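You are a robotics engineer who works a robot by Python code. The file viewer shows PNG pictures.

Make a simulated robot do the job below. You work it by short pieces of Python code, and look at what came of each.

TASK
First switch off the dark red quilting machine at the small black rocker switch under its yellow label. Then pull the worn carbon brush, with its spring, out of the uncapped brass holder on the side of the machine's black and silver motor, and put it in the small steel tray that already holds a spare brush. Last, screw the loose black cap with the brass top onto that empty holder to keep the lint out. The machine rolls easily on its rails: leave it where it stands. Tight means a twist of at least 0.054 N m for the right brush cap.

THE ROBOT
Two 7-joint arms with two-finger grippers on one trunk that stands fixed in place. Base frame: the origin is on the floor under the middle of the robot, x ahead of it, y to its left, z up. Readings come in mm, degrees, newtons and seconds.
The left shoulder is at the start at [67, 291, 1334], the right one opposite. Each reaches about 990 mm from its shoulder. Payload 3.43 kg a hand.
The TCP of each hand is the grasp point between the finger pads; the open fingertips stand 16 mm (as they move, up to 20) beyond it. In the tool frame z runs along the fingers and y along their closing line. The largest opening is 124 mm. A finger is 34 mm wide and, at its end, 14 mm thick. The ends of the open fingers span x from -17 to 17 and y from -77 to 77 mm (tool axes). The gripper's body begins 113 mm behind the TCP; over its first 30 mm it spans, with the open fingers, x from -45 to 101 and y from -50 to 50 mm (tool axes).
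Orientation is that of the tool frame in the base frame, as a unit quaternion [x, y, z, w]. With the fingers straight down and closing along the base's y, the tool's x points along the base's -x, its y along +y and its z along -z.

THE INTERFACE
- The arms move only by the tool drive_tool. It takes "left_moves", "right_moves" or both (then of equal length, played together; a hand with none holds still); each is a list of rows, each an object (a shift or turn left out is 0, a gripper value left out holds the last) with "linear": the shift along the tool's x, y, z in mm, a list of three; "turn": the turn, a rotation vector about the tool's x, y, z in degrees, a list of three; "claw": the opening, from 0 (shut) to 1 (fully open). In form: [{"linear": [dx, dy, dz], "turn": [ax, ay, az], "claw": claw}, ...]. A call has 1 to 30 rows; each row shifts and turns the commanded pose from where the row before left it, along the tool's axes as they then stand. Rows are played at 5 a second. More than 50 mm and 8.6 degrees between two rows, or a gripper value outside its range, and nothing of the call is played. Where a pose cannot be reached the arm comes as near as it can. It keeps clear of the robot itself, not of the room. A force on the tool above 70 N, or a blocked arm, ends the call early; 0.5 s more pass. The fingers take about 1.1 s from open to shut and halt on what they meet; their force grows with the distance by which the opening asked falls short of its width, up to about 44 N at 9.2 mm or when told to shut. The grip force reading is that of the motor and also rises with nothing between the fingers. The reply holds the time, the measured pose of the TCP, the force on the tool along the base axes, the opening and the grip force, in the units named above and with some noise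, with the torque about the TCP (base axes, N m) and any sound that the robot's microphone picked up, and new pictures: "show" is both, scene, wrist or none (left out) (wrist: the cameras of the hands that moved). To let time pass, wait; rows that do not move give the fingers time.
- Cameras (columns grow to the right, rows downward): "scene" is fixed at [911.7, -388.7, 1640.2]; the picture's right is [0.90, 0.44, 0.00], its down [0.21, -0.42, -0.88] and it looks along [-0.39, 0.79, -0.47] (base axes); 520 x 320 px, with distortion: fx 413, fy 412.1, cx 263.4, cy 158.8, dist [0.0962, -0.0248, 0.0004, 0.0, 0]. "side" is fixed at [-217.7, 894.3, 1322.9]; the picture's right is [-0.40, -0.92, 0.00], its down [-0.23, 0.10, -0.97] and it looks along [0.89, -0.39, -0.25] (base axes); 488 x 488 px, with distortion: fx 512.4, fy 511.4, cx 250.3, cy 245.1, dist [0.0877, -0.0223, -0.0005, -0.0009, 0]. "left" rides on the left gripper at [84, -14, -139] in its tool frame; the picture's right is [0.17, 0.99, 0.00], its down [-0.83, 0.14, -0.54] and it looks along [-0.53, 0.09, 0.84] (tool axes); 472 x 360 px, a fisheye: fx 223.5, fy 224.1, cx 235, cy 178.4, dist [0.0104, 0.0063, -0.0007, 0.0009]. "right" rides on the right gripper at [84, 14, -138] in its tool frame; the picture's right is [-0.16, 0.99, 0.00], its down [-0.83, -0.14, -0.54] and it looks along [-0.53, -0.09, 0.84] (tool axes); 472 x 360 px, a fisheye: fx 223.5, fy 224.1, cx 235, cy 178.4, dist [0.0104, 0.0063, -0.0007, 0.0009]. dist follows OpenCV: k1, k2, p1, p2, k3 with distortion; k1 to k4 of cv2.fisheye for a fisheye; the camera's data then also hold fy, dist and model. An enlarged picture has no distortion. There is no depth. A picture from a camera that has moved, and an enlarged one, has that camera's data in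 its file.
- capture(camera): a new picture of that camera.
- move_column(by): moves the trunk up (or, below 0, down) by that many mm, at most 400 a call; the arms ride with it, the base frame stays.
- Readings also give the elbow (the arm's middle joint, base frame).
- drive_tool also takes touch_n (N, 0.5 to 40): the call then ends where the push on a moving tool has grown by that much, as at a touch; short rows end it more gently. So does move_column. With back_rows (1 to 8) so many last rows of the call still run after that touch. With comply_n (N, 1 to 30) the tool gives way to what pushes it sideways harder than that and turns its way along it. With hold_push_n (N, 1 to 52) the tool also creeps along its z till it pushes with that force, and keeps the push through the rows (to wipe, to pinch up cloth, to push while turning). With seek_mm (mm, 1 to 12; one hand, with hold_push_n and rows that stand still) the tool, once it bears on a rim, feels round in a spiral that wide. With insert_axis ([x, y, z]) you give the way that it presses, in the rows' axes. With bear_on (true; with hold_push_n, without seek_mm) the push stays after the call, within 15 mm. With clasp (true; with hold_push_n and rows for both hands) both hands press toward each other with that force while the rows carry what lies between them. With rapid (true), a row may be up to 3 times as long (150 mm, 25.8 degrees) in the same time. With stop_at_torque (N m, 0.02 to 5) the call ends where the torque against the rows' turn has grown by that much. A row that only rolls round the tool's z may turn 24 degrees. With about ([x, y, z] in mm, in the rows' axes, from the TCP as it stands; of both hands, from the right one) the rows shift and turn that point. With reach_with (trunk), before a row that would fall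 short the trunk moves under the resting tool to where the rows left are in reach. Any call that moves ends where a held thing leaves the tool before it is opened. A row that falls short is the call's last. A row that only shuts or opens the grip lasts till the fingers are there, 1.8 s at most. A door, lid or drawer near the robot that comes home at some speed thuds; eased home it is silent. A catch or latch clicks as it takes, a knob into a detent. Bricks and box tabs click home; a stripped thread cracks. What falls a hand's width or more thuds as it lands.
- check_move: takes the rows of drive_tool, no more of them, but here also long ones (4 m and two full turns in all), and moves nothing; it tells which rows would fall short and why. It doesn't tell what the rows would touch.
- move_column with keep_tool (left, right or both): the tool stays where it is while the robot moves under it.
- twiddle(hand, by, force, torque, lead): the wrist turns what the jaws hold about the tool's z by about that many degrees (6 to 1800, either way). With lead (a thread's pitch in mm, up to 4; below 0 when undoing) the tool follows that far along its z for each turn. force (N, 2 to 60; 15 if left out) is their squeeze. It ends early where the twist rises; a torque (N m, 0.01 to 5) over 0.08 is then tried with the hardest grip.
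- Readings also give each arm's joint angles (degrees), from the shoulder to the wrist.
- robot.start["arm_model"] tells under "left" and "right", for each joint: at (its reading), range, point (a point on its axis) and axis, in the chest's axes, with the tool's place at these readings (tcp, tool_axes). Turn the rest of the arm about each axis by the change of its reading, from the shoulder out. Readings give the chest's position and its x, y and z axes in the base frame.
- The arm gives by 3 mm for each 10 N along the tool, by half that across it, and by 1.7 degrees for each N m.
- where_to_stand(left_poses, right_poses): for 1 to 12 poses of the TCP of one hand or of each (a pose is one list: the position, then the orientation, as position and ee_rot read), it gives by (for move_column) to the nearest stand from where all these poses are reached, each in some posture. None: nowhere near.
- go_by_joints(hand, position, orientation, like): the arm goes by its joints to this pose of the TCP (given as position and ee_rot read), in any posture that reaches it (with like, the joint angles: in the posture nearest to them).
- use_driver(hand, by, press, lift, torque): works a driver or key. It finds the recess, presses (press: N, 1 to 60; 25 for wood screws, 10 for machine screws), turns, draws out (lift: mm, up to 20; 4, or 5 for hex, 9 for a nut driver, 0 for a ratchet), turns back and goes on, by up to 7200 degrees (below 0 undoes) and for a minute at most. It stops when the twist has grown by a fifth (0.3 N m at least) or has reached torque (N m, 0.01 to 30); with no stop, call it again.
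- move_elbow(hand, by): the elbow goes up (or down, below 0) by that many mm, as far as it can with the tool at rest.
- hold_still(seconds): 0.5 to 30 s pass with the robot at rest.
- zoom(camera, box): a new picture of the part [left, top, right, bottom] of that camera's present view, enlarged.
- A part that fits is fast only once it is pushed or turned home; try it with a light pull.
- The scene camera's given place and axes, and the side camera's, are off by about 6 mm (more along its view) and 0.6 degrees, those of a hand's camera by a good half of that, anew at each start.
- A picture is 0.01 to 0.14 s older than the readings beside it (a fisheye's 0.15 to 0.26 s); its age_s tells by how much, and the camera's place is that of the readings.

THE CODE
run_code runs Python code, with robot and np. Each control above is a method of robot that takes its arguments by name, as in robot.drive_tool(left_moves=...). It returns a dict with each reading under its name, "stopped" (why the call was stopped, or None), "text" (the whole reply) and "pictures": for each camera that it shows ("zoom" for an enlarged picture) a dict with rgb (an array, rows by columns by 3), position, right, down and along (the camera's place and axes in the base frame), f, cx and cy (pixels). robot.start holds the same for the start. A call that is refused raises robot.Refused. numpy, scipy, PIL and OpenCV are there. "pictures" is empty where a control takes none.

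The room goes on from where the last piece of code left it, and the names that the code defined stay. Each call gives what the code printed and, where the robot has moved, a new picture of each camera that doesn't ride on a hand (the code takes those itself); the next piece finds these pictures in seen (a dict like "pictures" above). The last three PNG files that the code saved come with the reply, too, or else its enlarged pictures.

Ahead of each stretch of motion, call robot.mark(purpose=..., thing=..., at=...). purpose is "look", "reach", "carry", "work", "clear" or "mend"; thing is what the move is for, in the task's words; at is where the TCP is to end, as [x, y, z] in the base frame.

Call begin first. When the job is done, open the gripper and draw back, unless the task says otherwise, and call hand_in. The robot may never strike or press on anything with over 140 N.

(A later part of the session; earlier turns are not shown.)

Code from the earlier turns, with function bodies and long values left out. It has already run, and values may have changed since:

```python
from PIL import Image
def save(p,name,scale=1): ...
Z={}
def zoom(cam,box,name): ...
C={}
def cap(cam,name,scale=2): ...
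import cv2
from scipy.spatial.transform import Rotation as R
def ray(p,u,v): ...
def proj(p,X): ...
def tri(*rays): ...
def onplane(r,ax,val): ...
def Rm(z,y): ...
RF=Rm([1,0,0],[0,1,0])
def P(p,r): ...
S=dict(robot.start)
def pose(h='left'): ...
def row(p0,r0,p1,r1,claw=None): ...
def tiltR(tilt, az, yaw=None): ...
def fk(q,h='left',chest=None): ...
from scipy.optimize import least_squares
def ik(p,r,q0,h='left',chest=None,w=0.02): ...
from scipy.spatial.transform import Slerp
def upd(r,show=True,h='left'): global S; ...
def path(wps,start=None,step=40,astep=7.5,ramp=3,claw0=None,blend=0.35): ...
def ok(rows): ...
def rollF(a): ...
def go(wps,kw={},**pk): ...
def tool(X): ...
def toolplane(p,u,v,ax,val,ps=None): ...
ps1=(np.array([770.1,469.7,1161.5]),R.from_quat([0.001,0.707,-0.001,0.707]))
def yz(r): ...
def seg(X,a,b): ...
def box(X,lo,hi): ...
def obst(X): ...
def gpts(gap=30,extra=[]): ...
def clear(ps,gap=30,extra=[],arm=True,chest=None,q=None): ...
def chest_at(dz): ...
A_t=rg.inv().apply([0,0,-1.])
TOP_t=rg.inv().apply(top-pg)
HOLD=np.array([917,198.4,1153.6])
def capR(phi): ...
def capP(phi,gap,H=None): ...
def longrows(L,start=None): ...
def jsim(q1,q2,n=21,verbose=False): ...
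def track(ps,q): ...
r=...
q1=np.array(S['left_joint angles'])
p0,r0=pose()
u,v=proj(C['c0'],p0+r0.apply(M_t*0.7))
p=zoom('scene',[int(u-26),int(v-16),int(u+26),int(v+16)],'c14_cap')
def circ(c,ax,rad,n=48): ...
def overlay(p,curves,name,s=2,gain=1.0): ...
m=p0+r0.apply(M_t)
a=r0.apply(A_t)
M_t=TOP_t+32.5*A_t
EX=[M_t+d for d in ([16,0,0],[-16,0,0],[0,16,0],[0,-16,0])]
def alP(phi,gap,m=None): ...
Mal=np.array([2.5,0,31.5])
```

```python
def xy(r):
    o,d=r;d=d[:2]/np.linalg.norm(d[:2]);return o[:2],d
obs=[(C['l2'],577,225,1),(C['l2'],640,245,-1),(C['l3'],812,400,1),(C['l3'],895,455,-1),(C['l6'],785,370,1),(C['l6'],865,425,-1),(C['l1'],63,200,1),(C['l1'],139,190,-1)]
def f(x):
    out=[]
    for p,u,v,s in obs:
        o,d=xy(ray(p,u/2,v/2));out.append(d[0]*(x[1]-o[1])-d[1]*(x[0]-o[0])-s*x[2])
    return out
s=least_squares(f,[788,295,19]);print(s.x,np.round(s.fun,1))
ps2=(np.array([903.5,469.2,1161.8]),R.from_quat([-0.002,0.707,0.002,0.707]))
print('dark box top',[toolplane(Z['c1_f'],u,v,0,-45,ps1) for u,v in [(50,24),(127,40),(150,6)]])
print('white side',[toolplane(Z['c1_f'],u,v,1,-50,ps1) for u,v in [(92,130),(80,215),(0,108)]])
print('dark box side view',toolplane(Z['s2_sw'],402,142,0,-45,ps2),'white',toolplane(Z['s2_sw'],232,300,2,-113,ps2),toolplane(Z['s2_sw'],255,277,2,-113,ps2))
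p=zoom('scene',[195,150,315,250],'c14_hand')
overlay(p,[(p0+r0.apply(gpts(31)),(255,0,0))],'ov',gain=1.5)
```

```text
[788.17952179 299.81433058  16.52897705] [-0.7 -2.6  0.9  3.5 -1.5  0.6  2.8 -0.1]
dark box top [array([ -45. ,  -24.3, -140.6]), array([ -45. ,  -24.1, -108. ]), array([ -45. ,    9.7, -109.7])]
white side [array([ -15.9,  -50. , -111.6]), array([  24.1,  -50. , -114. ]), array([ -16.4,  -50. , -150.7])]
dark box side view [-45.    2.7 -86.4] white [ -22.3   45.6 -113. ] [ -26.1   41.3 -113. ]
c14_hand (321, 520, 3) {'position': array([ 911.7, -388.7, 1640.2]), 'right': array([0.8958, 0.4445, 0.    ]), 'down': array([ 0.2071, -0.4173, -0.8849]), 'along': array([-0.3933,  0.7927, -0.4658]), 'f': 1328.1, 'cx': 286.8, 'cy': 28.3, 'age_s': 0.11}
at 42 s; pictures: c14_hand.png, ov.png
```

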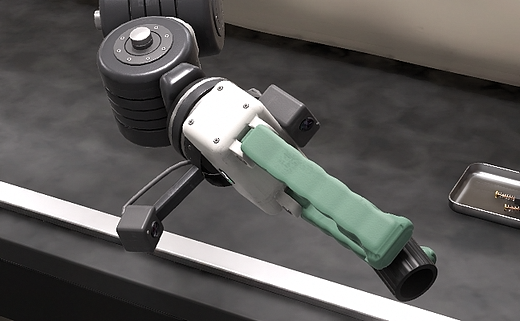

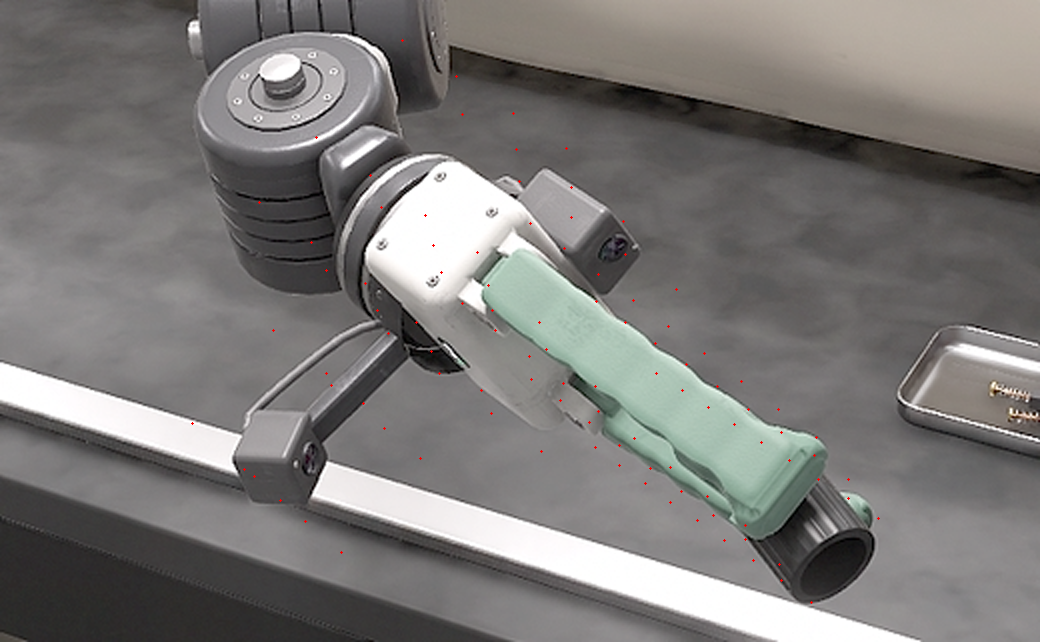

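```python
def gpts(gap=30,extra=[]):
    L=[]
    for z in np.linspace(-100,17,9):
        hw=np.interp(z,[-100,17],[55,gap/2+15])
        L+=[[x,y*hw,z] for x in(-17,17) for y in(-1,0,1)]
    L+=[[x,y,z] for x in(-27,0,27) for y in(-50,0,50) for z in(-113,-130,-150,-170,-200)]
    L+=[[-52,y,z] for y in(-20,0,20) for z in(-105,-125,-145)]
    L+=[[x,y,z] for x in(65,101) for y in(-32,4) for z in(-128,-145,-170)]
    return np.array(L+list(extra),float)
PHI=-80
W=[(alP(PHI,80)[0]+[0,-4,0],Slerp([0,1],R.concatenate([r0,rollF(PHI)]))(0.9)),alP(PHI,11)]
print(clear(path(W,step=35)[1],31,EX))
r=go(W,step=35)
p=zoom('left',[190,105,280,195],'l15_cap')
c=zoom('scene',[400,252,460,289],'c15_cap')
p0,r0=pose();m=p0+r0.apply(M_t);a=r0.apply(A_t);print(m,a)
cur=[(circ(m,a,15.5),(0,255,0)),(circ(m-30*a,a,15.5),(0,255,255)),(circ(HOLD,[1,0,0],10.5),(255,0,0)),(circ(HOLD+[15,0,0],[1,0,0],10.5),(255,0,0))]
overlay(p,cur,'ov1',gain=1.6);overlay(c,cur,'ov2',gain=1.6)
```

```text
({'handle': (19, 8), 'body': (104, 8), 'motor': (34, 8), 'arm_handle': (61, 8)}, array([-53., 142.,  93.,  98.,  -5., -61., 172.]))
t 44.4 stopped: None
   position [875.3, 208.1, 1156.6];   ee_rot [-0.454, 0.541, -0.454, 0.543];   contact_force [0.1, 0.2, -0.3];   moment [0.0, 0.01, -0.01];   finger_gap 30.8;   grasp_force 23.2;   joint angles [-52.4, 142.3, 92.5, 98.5, -5.5, -60.9, 172.7];   elbow [426.8, 499.2, 1144.8];
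   ["left joints allow a turn about the tool's z of: [360.0, -20.0]"]
l15_cap (472, 472, 3) {'position': array([ 736.8,  121.1, 1156. ]), 'right': array([ 3.000e-04,  1.020e-02, -9.999e-01]), 'down': array([-0.5413,  0.8408,  0.0084]), 'along': array([0.8408, 0.5413, 0.0059]), 'f': 1115.3, 'cx': 235.8, 'cy': 385.6, 'age_s': 0.232}
c15_cap (321, 520, 3) {'position': array([ 911.7, -388.7, 1640.2]), 'right': array([0.8958, 0.4445, 0.    ]), 'down': array([ 0.2071, -0.4173, -0.8849]), 'along': array([-0.3933,  0.7927, -0.4658]), 'f': 3593.6, 'cx': -1159.0, 'cy': -793.8, 'age_s': 0.109}
[ 906.05920845  200.59491305 1155.02368617] [ 0.97057861 -0.23697165 -0.04268019]
at 44 s; pictures: scene, side, c15_cap.png, ov1.png, ov2.png
```

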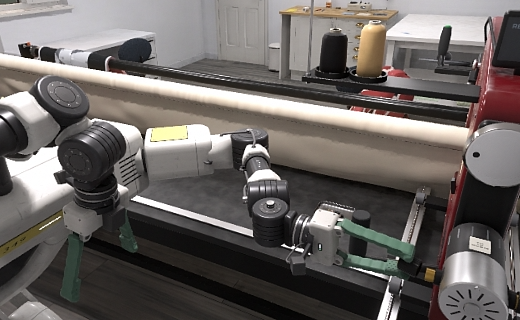

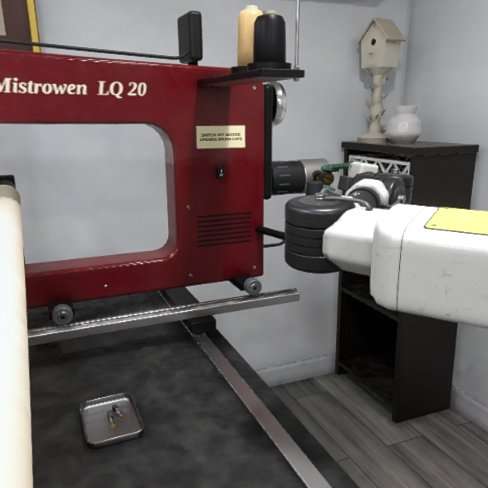

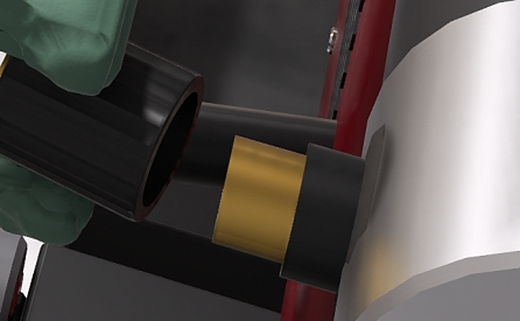

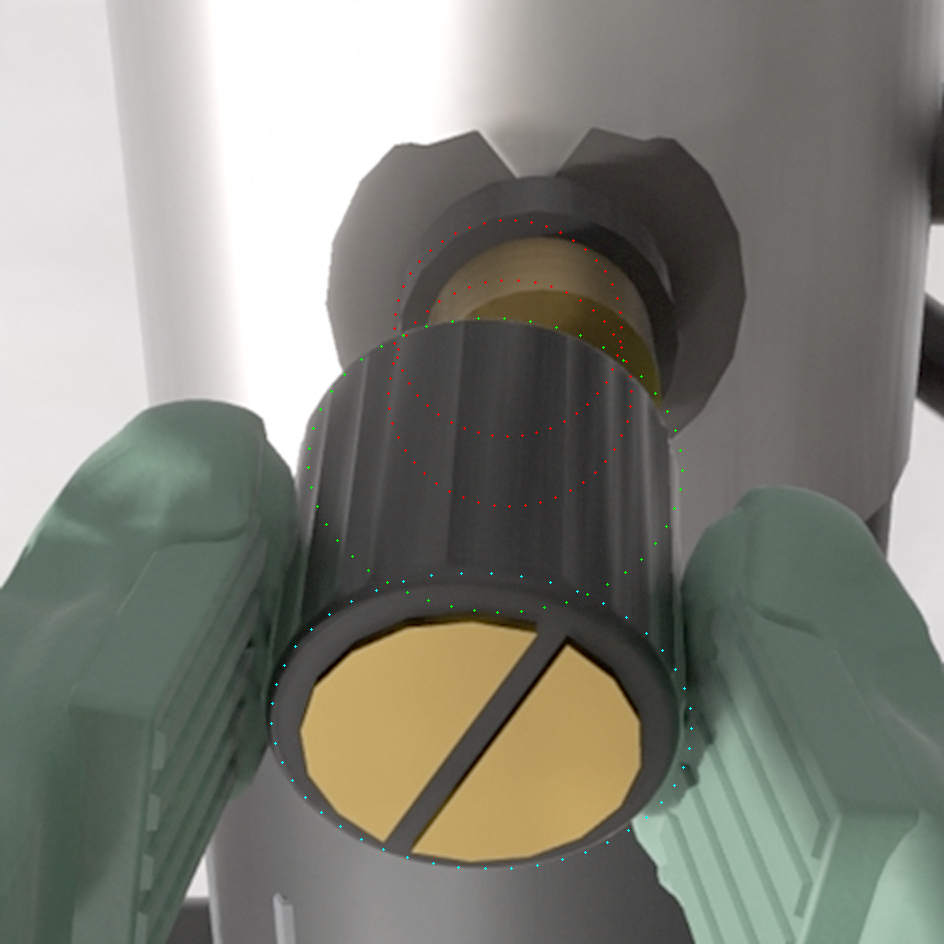

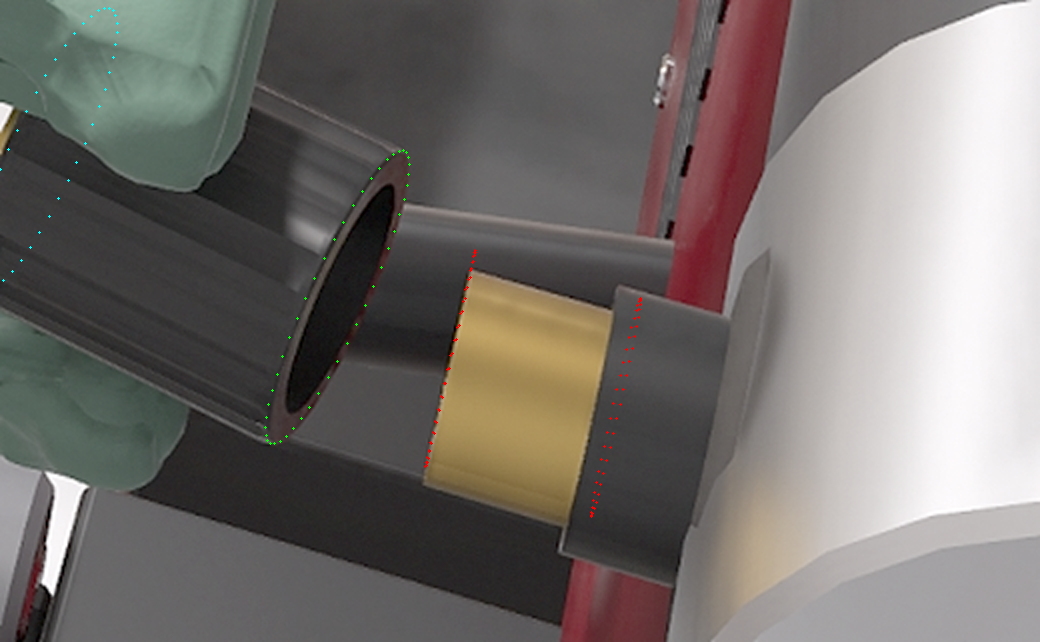

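```python
HOLD=np.array([917,198.3,1151.2])
def shift(d,n,**kw):
    l=pose()[1].inv().apply(np.array(d,float)/n).tolist()
    return upd(robot.drive_tool(left_moves=[{'linear':l} for _ in range(n)],**kw))
def look(tag,side=True):
    p=zoom_('left',[190,105,280,195],'l'+tag);c=zoom_('scene',[400,252,460,289],'c'+tag);s=zoom_('side',[303,158,348,203],'s'+tag)
    p0,r0=pose();m=p0+r0.apply(M_t);a=r0.apply(A_t);print('mouth',m.round(1),a.round(3))
    cur=[(circ(m,a,15.5),(0,255,0)),(circ(m-30*a,a,15.5),(0,255,255)),(circ(HOLD,[1,0,0],10.5),(255,0,0)),(circ(HOLD+[12.5,0,0],[1,0,0],10.5),(255,0,0))]
    overlay(p,cur,'ov1',gain=1.6);overlay(c,cur,'ov2',gain=1.6)
    if side: overlay(s,cur,'ov3',gain=1.6)
def zoom_(cam,box,name):
    p=robot.zoom(camera=cam,box=box)['pictures']['zoom'];Z[name]=p;return p
r=shift(HOLD-[6,0,0]-m,3)
look('16')
```

```text
t 45.3 stopped: None
   position [880.1, 205.9, 1152.9];   ee_rot [-0.454, 0.541, -0.454, 0.543];   contact_force [0.7, 0.0, 0.0];   moment [-0.01, -0.04, 0.0];   finger_gap 30.8;   grasp_force 23.7;   joint angles [-52.3, 143.0, 91.7, 97.4, -4.3, -60.5, 172.3];   elbow [428.9, 498.4, 1142.7];
   ["left joints allow a turn about the tool's z of: [360.0, -20.0]"]
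mouth [ 910.9  198.4 1151.3] [ 0.971 -0.237 -0.043]
at 45 s; pictures: scene, side, ov1.png, ov2.png, ov3.png
```

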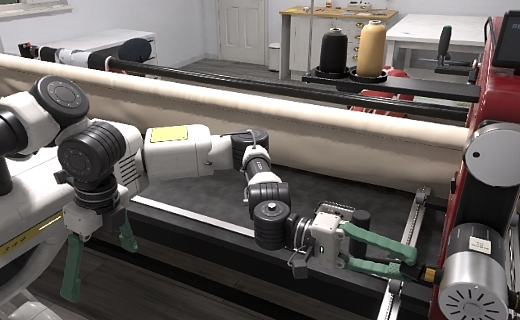

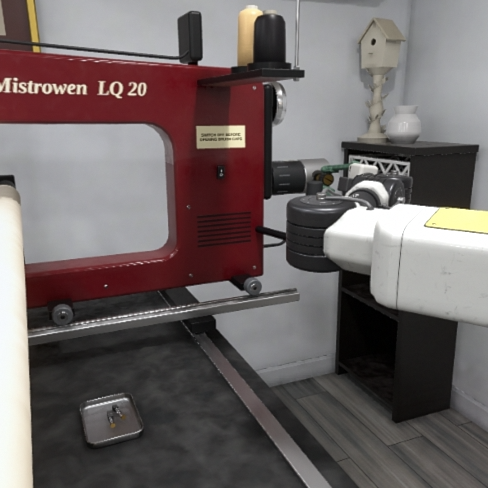

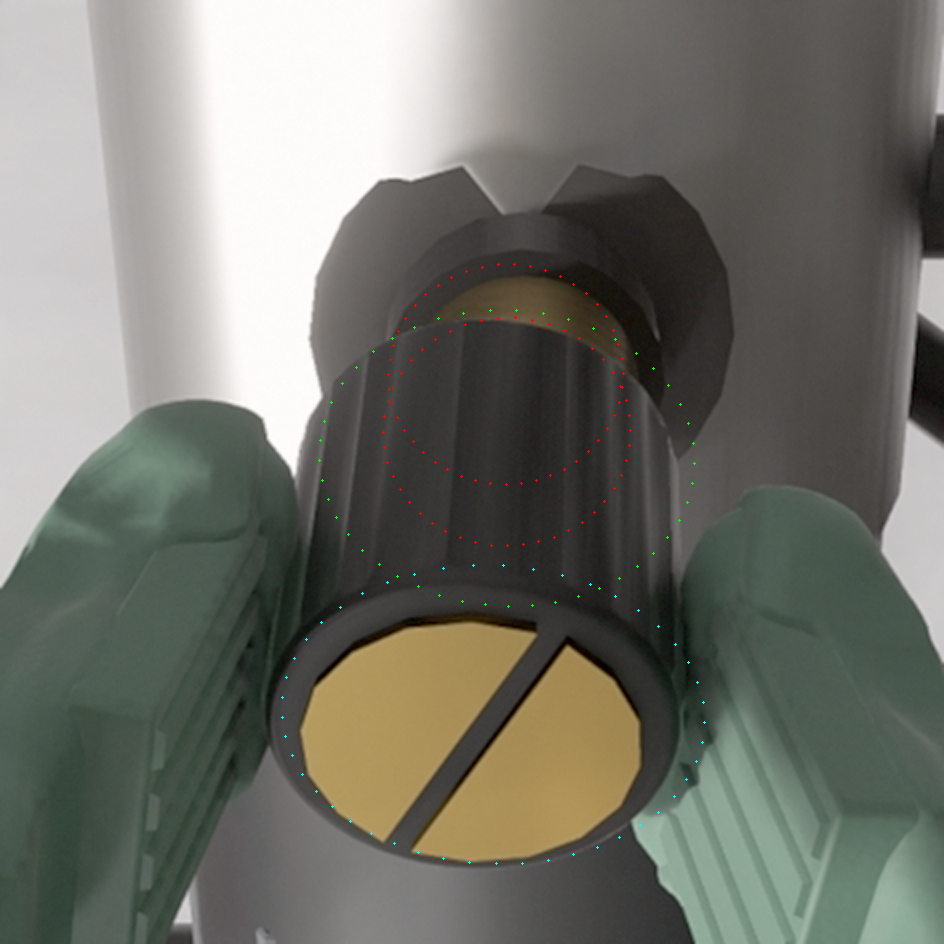

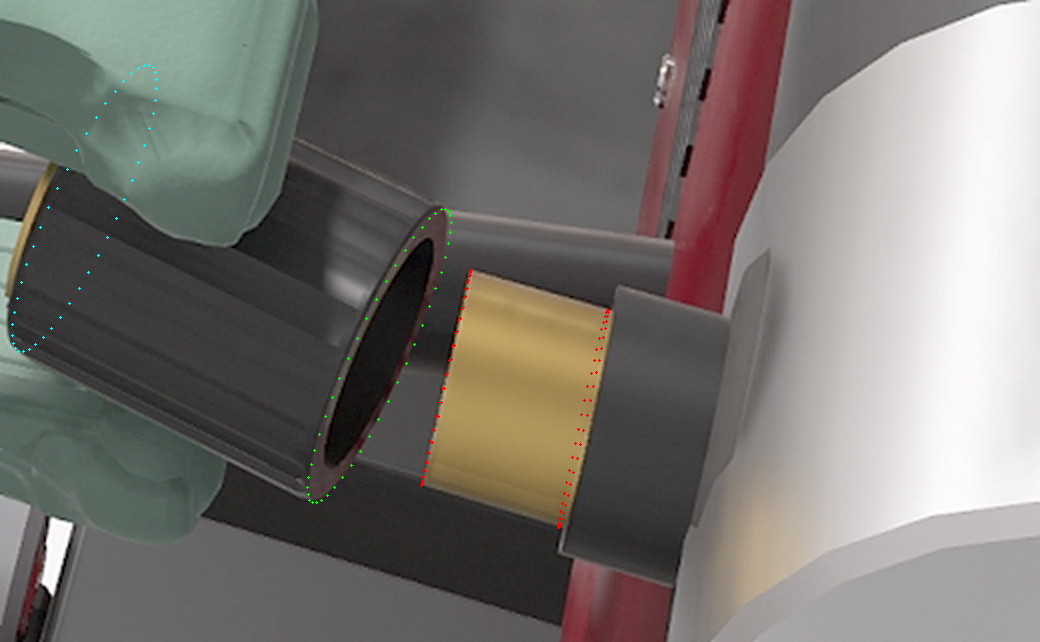

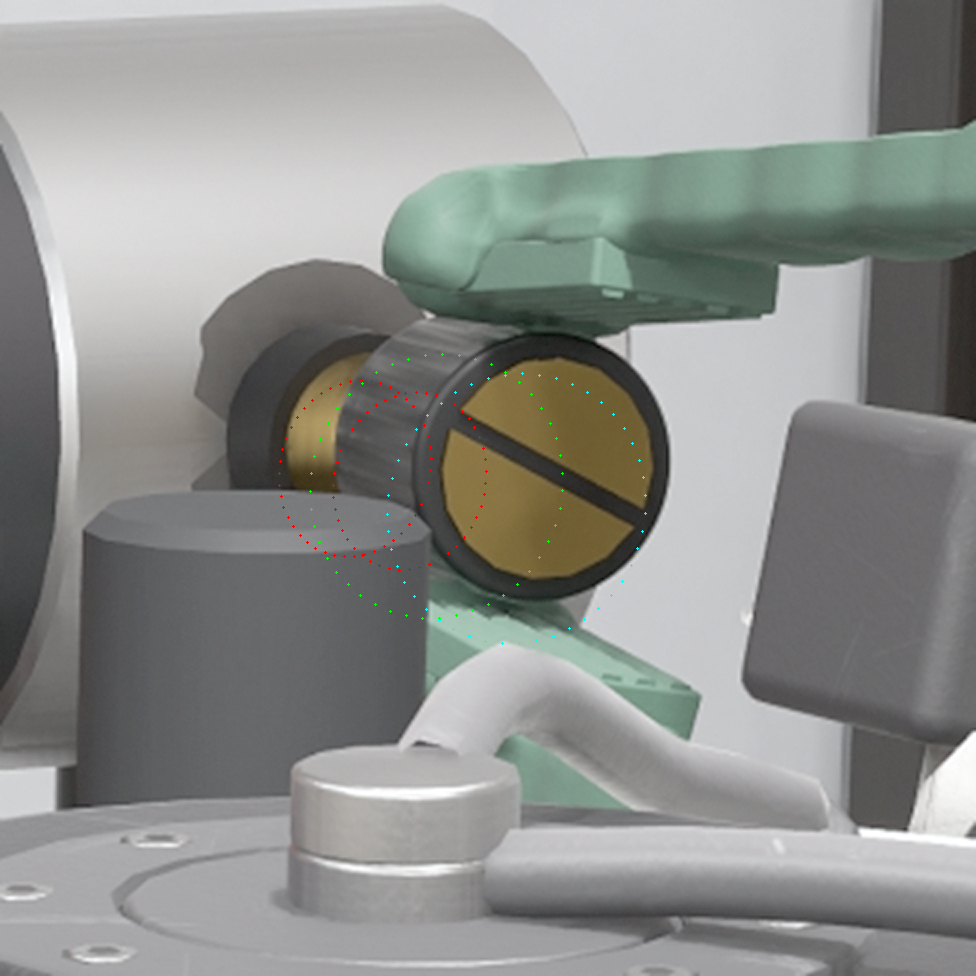

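```python
M_t=M_t+np.array([1.5,0,-0.3]); HOLD=np.array([917,198.3,1150.2])
robot.mark(purpose='work',thing='black cap with the brass top, onto the empty brass holder',at=[896,202,1151])
rr=pose()[1]
rows=[{'linear':rr.inv().apply(d).tolist()} for d in [[0.5,0.8,-1.1],[0.7,0.5,-0.7]]]+[{'linear':[0,0,1.2]} for _ in range(9)]
r=upd(robot.drive_tool(left_moves=rows,touch_n=2.5))
look('17')
```

```text
t 47.8 stopped: None
   position [892.6, 205.6, 1150.9];   ee_rot [-0.454, 0.541, -0.454, 0.543];   contact_force [0.0, -0.1, 0.4];   moment [0.02, 0.01, 0.02];   finger_gap 30.8;   grasp_force 23.7;   joint angles [-52.3, 143.9, 91.2, 94.7, -3.5, -58.7, 171.9];   elbow [435.6, 491.7, 1141.3];
   ["left joints allow a turn about the tool's z of: [360.0, -20.0]"]
mouth [ 923.1  196.6 1149.1] [ 0.971 -0.237 -0.043]
at 48 s; pictures: scene, side, ov1.png, ov2.png, ov3.png
```

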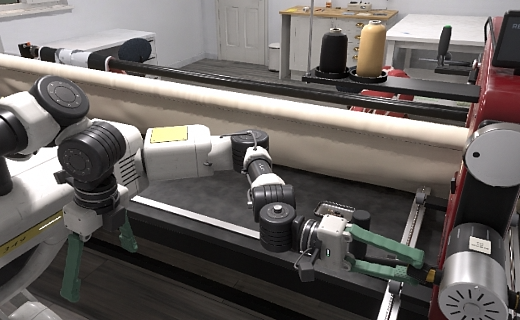

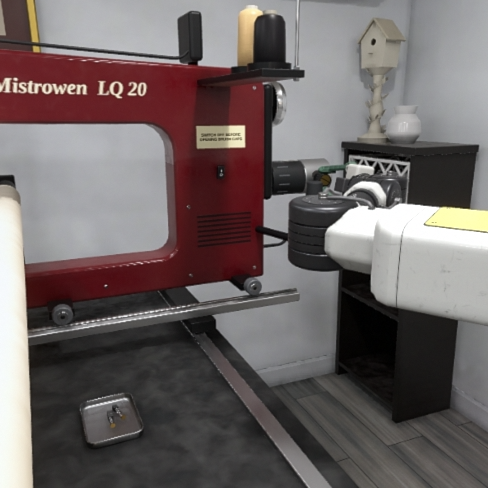

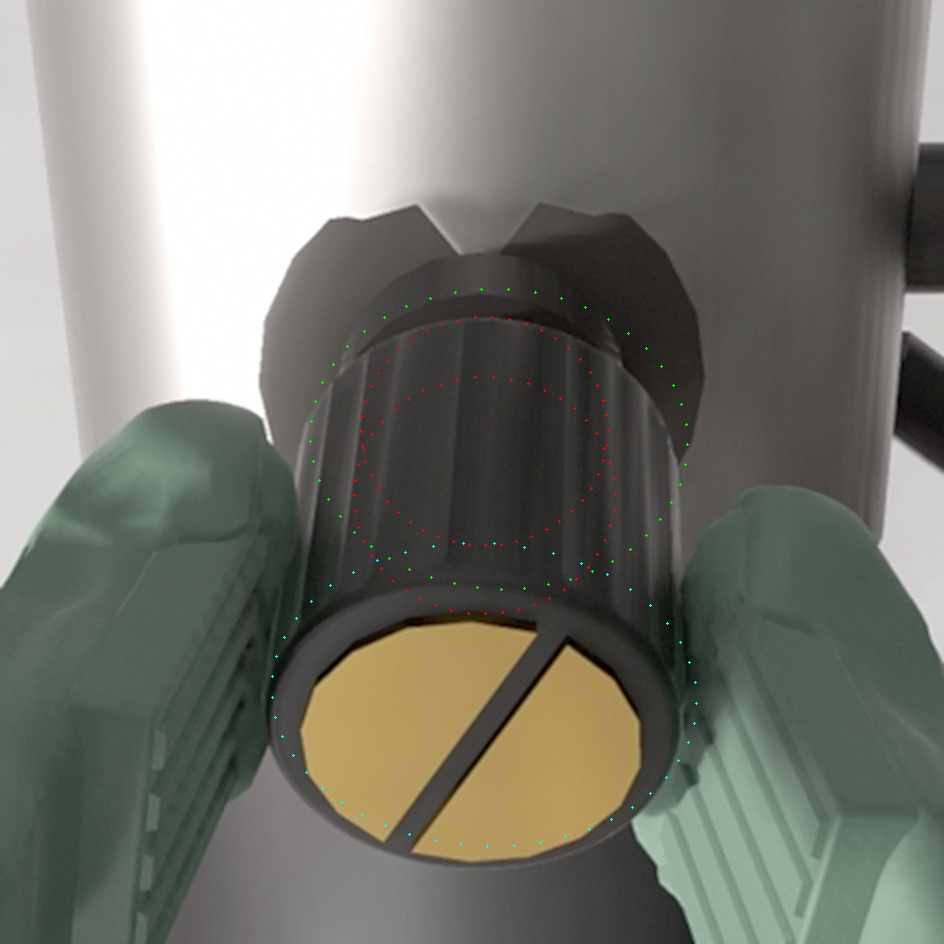

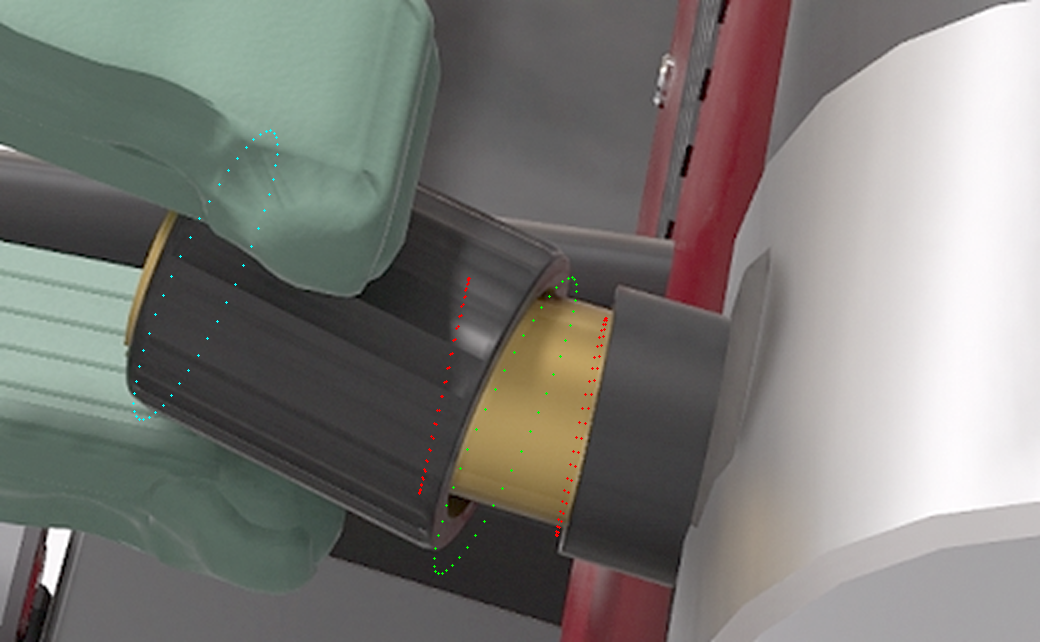

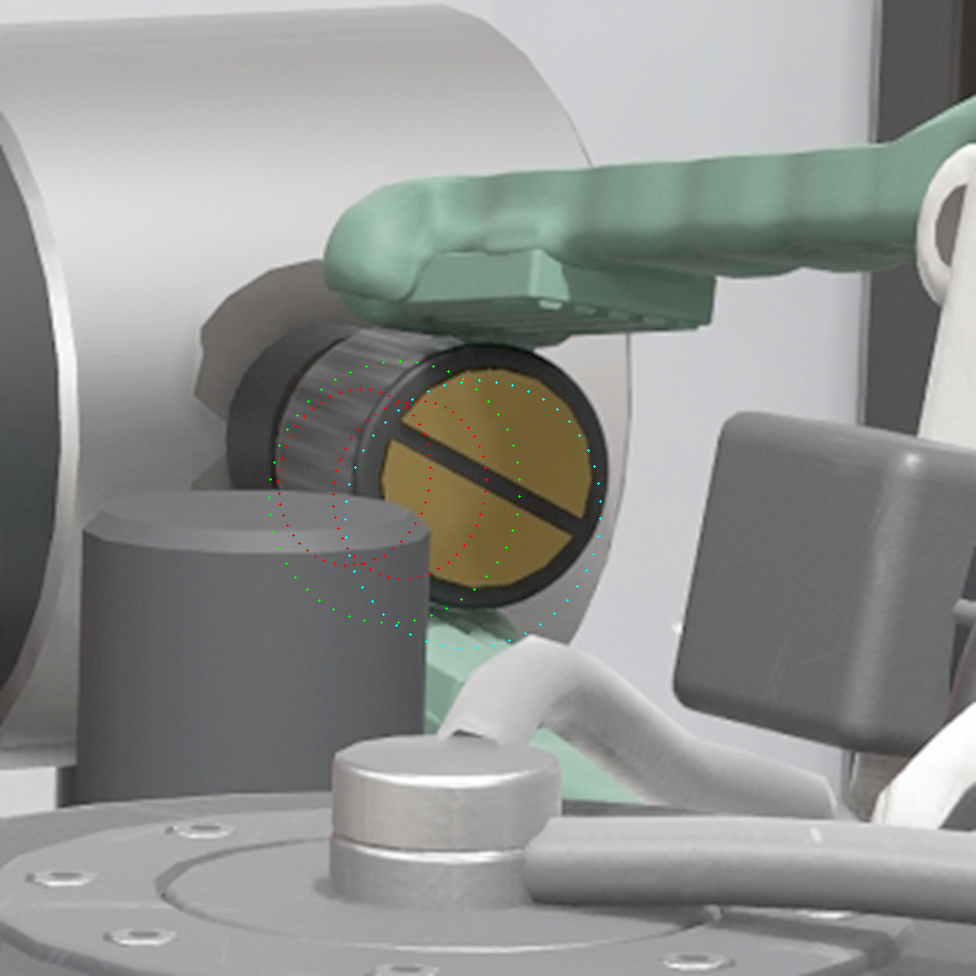

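```python
M_t=M_t-np.array([1.5,0,0.3]); HOLD=np.array([917,198.3,1151.0])
rows=[{'claw':28/124}]+[{'linear':[1.0,0,0]} for _ in range(6)]
r=upd(robot.drive_tool(left_moves=rows,touch_n=9))
look('18')
```

```text
t 49.4 stopped: None
   position [892.4, 201.1, 1149.0];   ee_rot [-0.454, 0.541, -0.454, 0.544];   contact_force [0.6, 1.1, 0.5];   moment [-0.01, 0.01, 0.04];   finger_gap 30.8;   grasp_force 10.5;   joint angles [-52.3, 144.5, 91.0, 94.5, -3.2, -59.2, 171.9];   elbow [437.7, 487.9, 1144.3];
   ["left joints allow a turn about the tool's z of: [360.0, -20.0]"]
mouth [ 922.6  193.6 1147.4] [ 0.971 -0.236 -0.042]
at 49 s; pictures: scene, side, ov1.png, ov2.png, ov3.png
```

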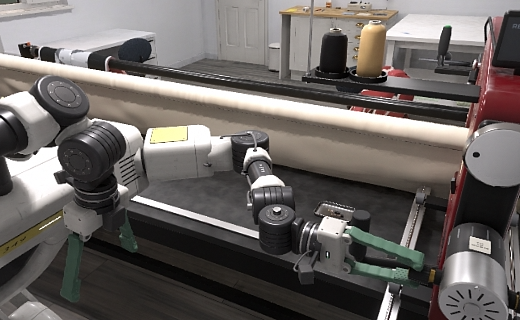

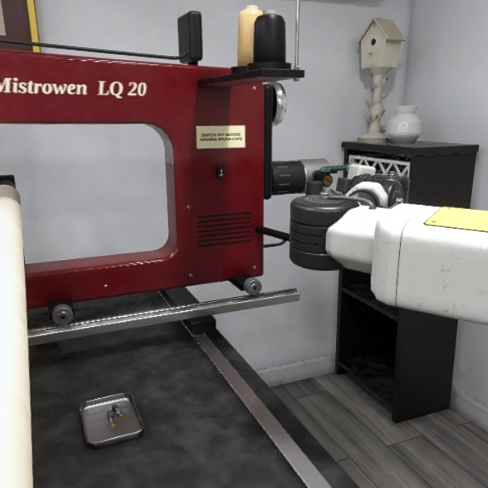

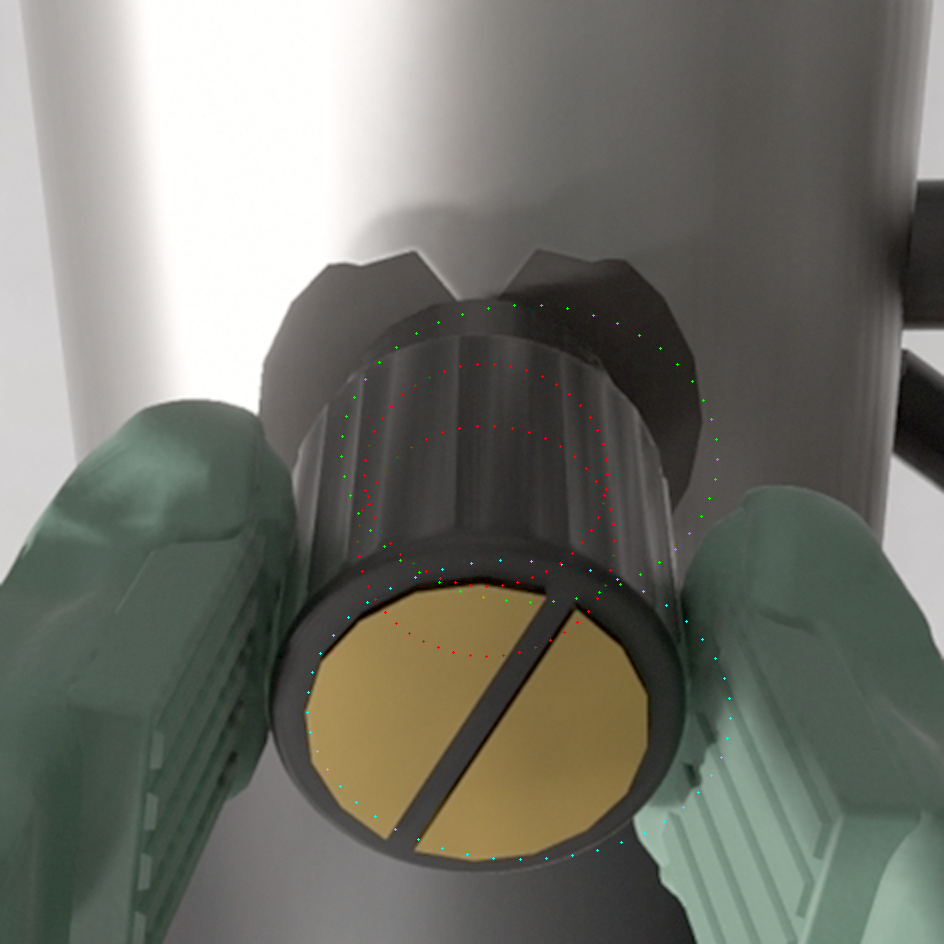

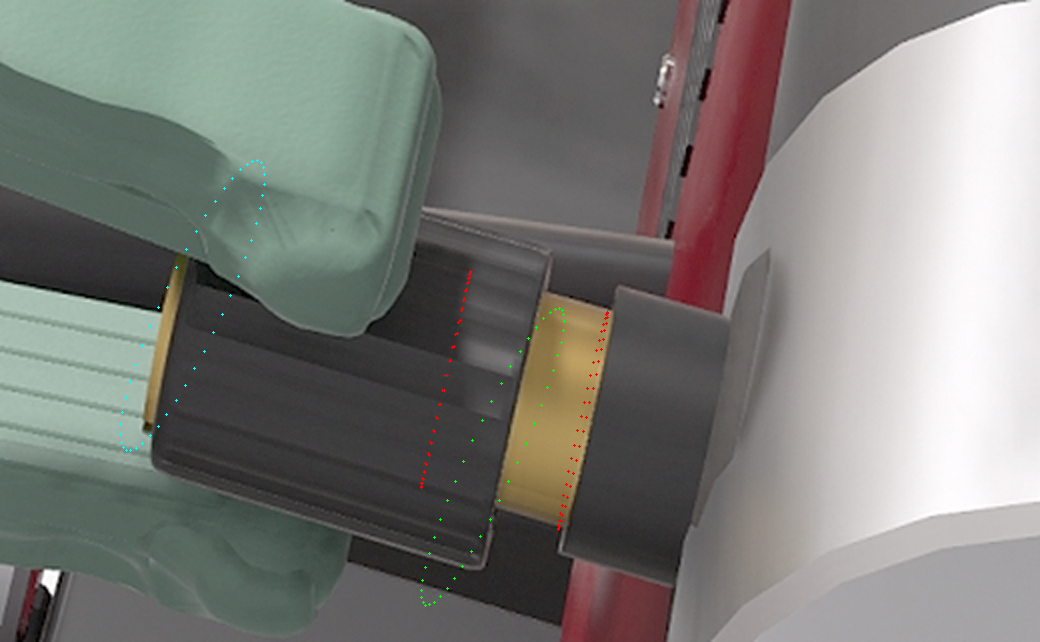

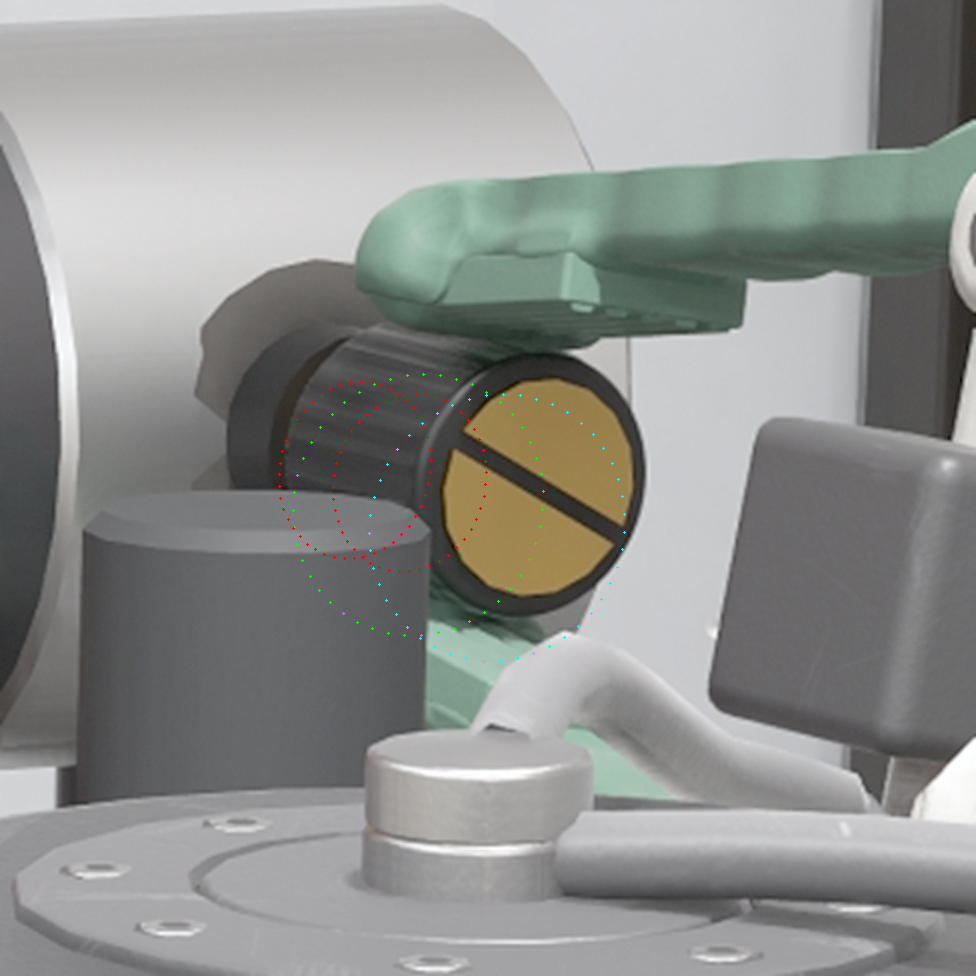

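```python
def campose(p):
    Rc=np.c_[p['right'],p['down'],p['along']]
    return Rc,np.array(p['position'])
Rc0,pc0=campose(C['l0']);r00=R.from_quat(robot.start['left_ee_rot']);Rct=r00.inv().as_matrix()@Rc0;pct=r00.inv().apply(pc0-np.array(robot.start['left_position']));print(pct)
def tcp_of(p):
    Rc,pc=campose(p);r=R.from_matrix(Rc@Rct.T);return pc-r.apply(pct),r
for n in ['l5_br','l12_cap','l15_cap','l16','l17','l18']:
    p,r=tcp_of(Z[n]);print(n,p.round(1),r.apply([0,0,1]).round(4))
for i in range(3):
    p,r=tcp_of(zoom_('left',[190,105,280,195],'tmp'));print(p.round(1),r.apply([0,0,1]).round(4))
def fitcap(p):
    im=p['rgb'].astype(int);mask=((im[...,0]-im[...,2])>35)&(im[...,0]>70)&(im[...,0]>im[...,1])
    mask[:255]=False
    pts=np.argwhere(mask)[:,::-1].astype(np.float32);h=cv2.convexHull(pts)[:,0]
    m2=np.zeros(mask.shape,np.uint8);cv2.fillConvexPoly(m2,h.astype(np.int32),1)
    cn=cv2.findContours(m2,cv2.RETR_EXTERNAL,cv2.CHAIN_APPROX_NONE)[0][0][:,0][::4]
    pp,rr=tcp_of(p);D=np.array([rr.inv().apply(ray(p,u,v)[1]) for u,v in cn]);o=pct
    def f(x):
        n=np.array([x[3],x[4],1]);t=((x[:3]-o)@n)/(D@n);return np.linalg.norm(o+D*t[:,None]-x[:3],axis=1)-12.1
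    s=least_squares(f,[0,0,0,0.1,0]);return s.x[:3].round(2),np.degrees(np.arctan(s.x[3:])).round(1),round(s.fun.std(),3)
for n in ['l13_cap','l15_cap','l17','l18']: print(n,fitcap(Z[n]))
```

```text
[  83.44606671  -15.76664607 -138.63335393]
l5_br [ 892.7  199.4 1153.9] [ 1.     -0.0032 -0.0042]
l12_cap [768.3 629.8 831.3] [ 0.229   0.0731 -0.9707]
l15_cap [ 875.4  206.1 1155.4] [1.0e+00 4.0e-04 1.1e-03]
l16 [ 880.7  204.7 1152.5] [1.0e+00 6.0e-04 5.2e-03]
l17 [ 892.8  204.6 1149.6] [1.     0.0011 0.0046]
l18 [ 892.3  200.2 1150.5] [1.     0.0019 0.0051]
[ 892.3  200.2 1150.5] [1.     0.0019 0.0051]
[ 892.3  200.2 1150.5] [1.     0.0019 0.0051]
[ 892.3  200.2 1150.5] [1.     0.0019 0.0051]
l13_cap (array([  0.48,  -3.58, -17.02]), array([-37.9,   7.5]), np.float64(2.785))
l15_cap (array([-0.05, -1.68, -3.91]), array([13.7,  0.3]), np.float64(0.071))
l17 (array([-0.24, -1.62, -3.59]), array([13.7,  0.3]), np.float64(0.065))
l18 (array([ 1.15, -1.44, -3.16]), array([ 5.2, -0.3]), np.float64(0.066))
at 49 s; pictures: 234_zoom.png, 235_zoom.png, 236_zoom.png
```

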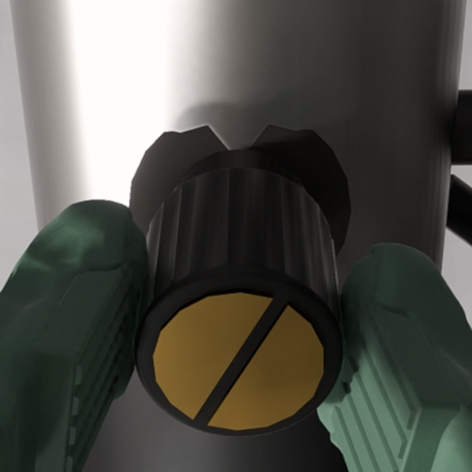

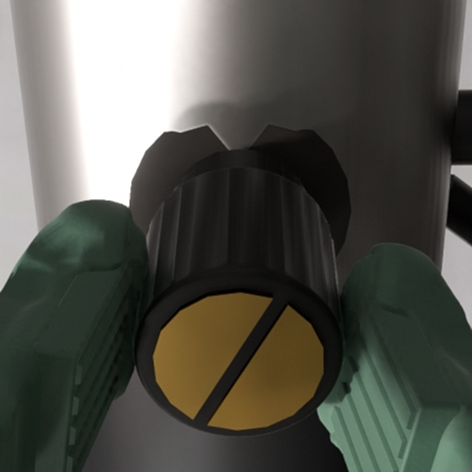

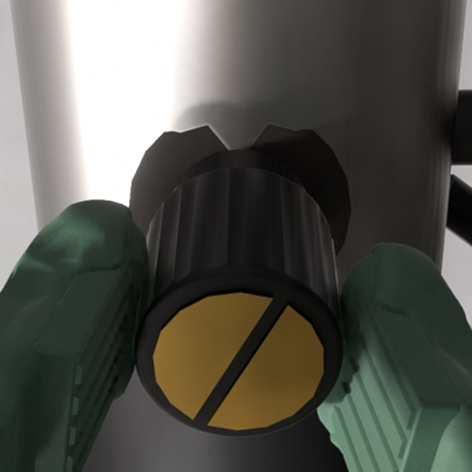

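```python
r=upd(robot.hold_still(seconds=0.5));print(r['text'])
A_t=np.array([0,0,1.]);M_t=np.array([3.0,0,31.0])
look('19')
print(fitcap(Z['l19']),tcp_of(Z['l19'])[0])
```

```text
t 49.9 stopped: None
   position [892.3, 201.1, 1149.1];   ee_rot [-0.454, 0.541, -0.454, 0.544];   contact_force [0.6, 0.7, 0.9];   moment [0.05, -0.08, 0.02];   finger_gap 30.8;   grasp_force 10.5;   joint angles [-52.4, 144.5, 91.0, 94.5, -3.3, -59.2, 171.9];   elbow [437.8, 486.1, 1139.1];
time_s: 49.9
left_position: [892.3, 201.1, 1149.1]
left_ee_rot: [-0.454, 0.541, -0.454, 0.544]
left_contact_force: [0.6, 0.7, 0.9]
left_mean force: [0.07, 1.18, 0.42]
left_moment: [0.05, -0.08, 0.02]
left_finger_gap: 30.8
left_grasp_force: 10.5
left_joint angles: [-52.4, 144.5, 91.0, 94.5, -3.3, -59.2, 171.9]
left_elbow: [437.8, 486.1, 1139.1]
right_position: [385.0, 7.9, 1112.2]
right_ee_rot: [0.001, 0.997, -0.001, -0.078]
right_contact_force: [1.3, -0.9, 0.7]
right_mean force: [-0.23, 0.12, 0.66]
right_moment: [0.01, -0.02, 0.01]
right_finger_gap: 124.1
right_grasp_force: 0.1
right_joint angles: [169.9, 3.5, -86.2, 100.9, -84.0, 52.6, -167.7]
right_elbow: [383.7, -282.7, 1398.4]
trunk travel left (down, up): [-286.0, 305.0]
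chest position: [88.8, 0.6, 1146.6]
chest axes: [[0.8054, 0.0, -0.5928], [0.0, 1.0, -0.0001], [0.5928, 0.0001, 0.8054]]
mouth [ 923.3  198.2 1148.7] [1.    0.003 0.003]
(array([ 2.82, -1.19, -2.39]), array([-4.3, -1.4]), np.float64(0.069)) [ 892.10399028  200.13326162 1150.48845594]
at 50 s; pictures: scene, side, ov1.png, ov2.png, ov3.png
```

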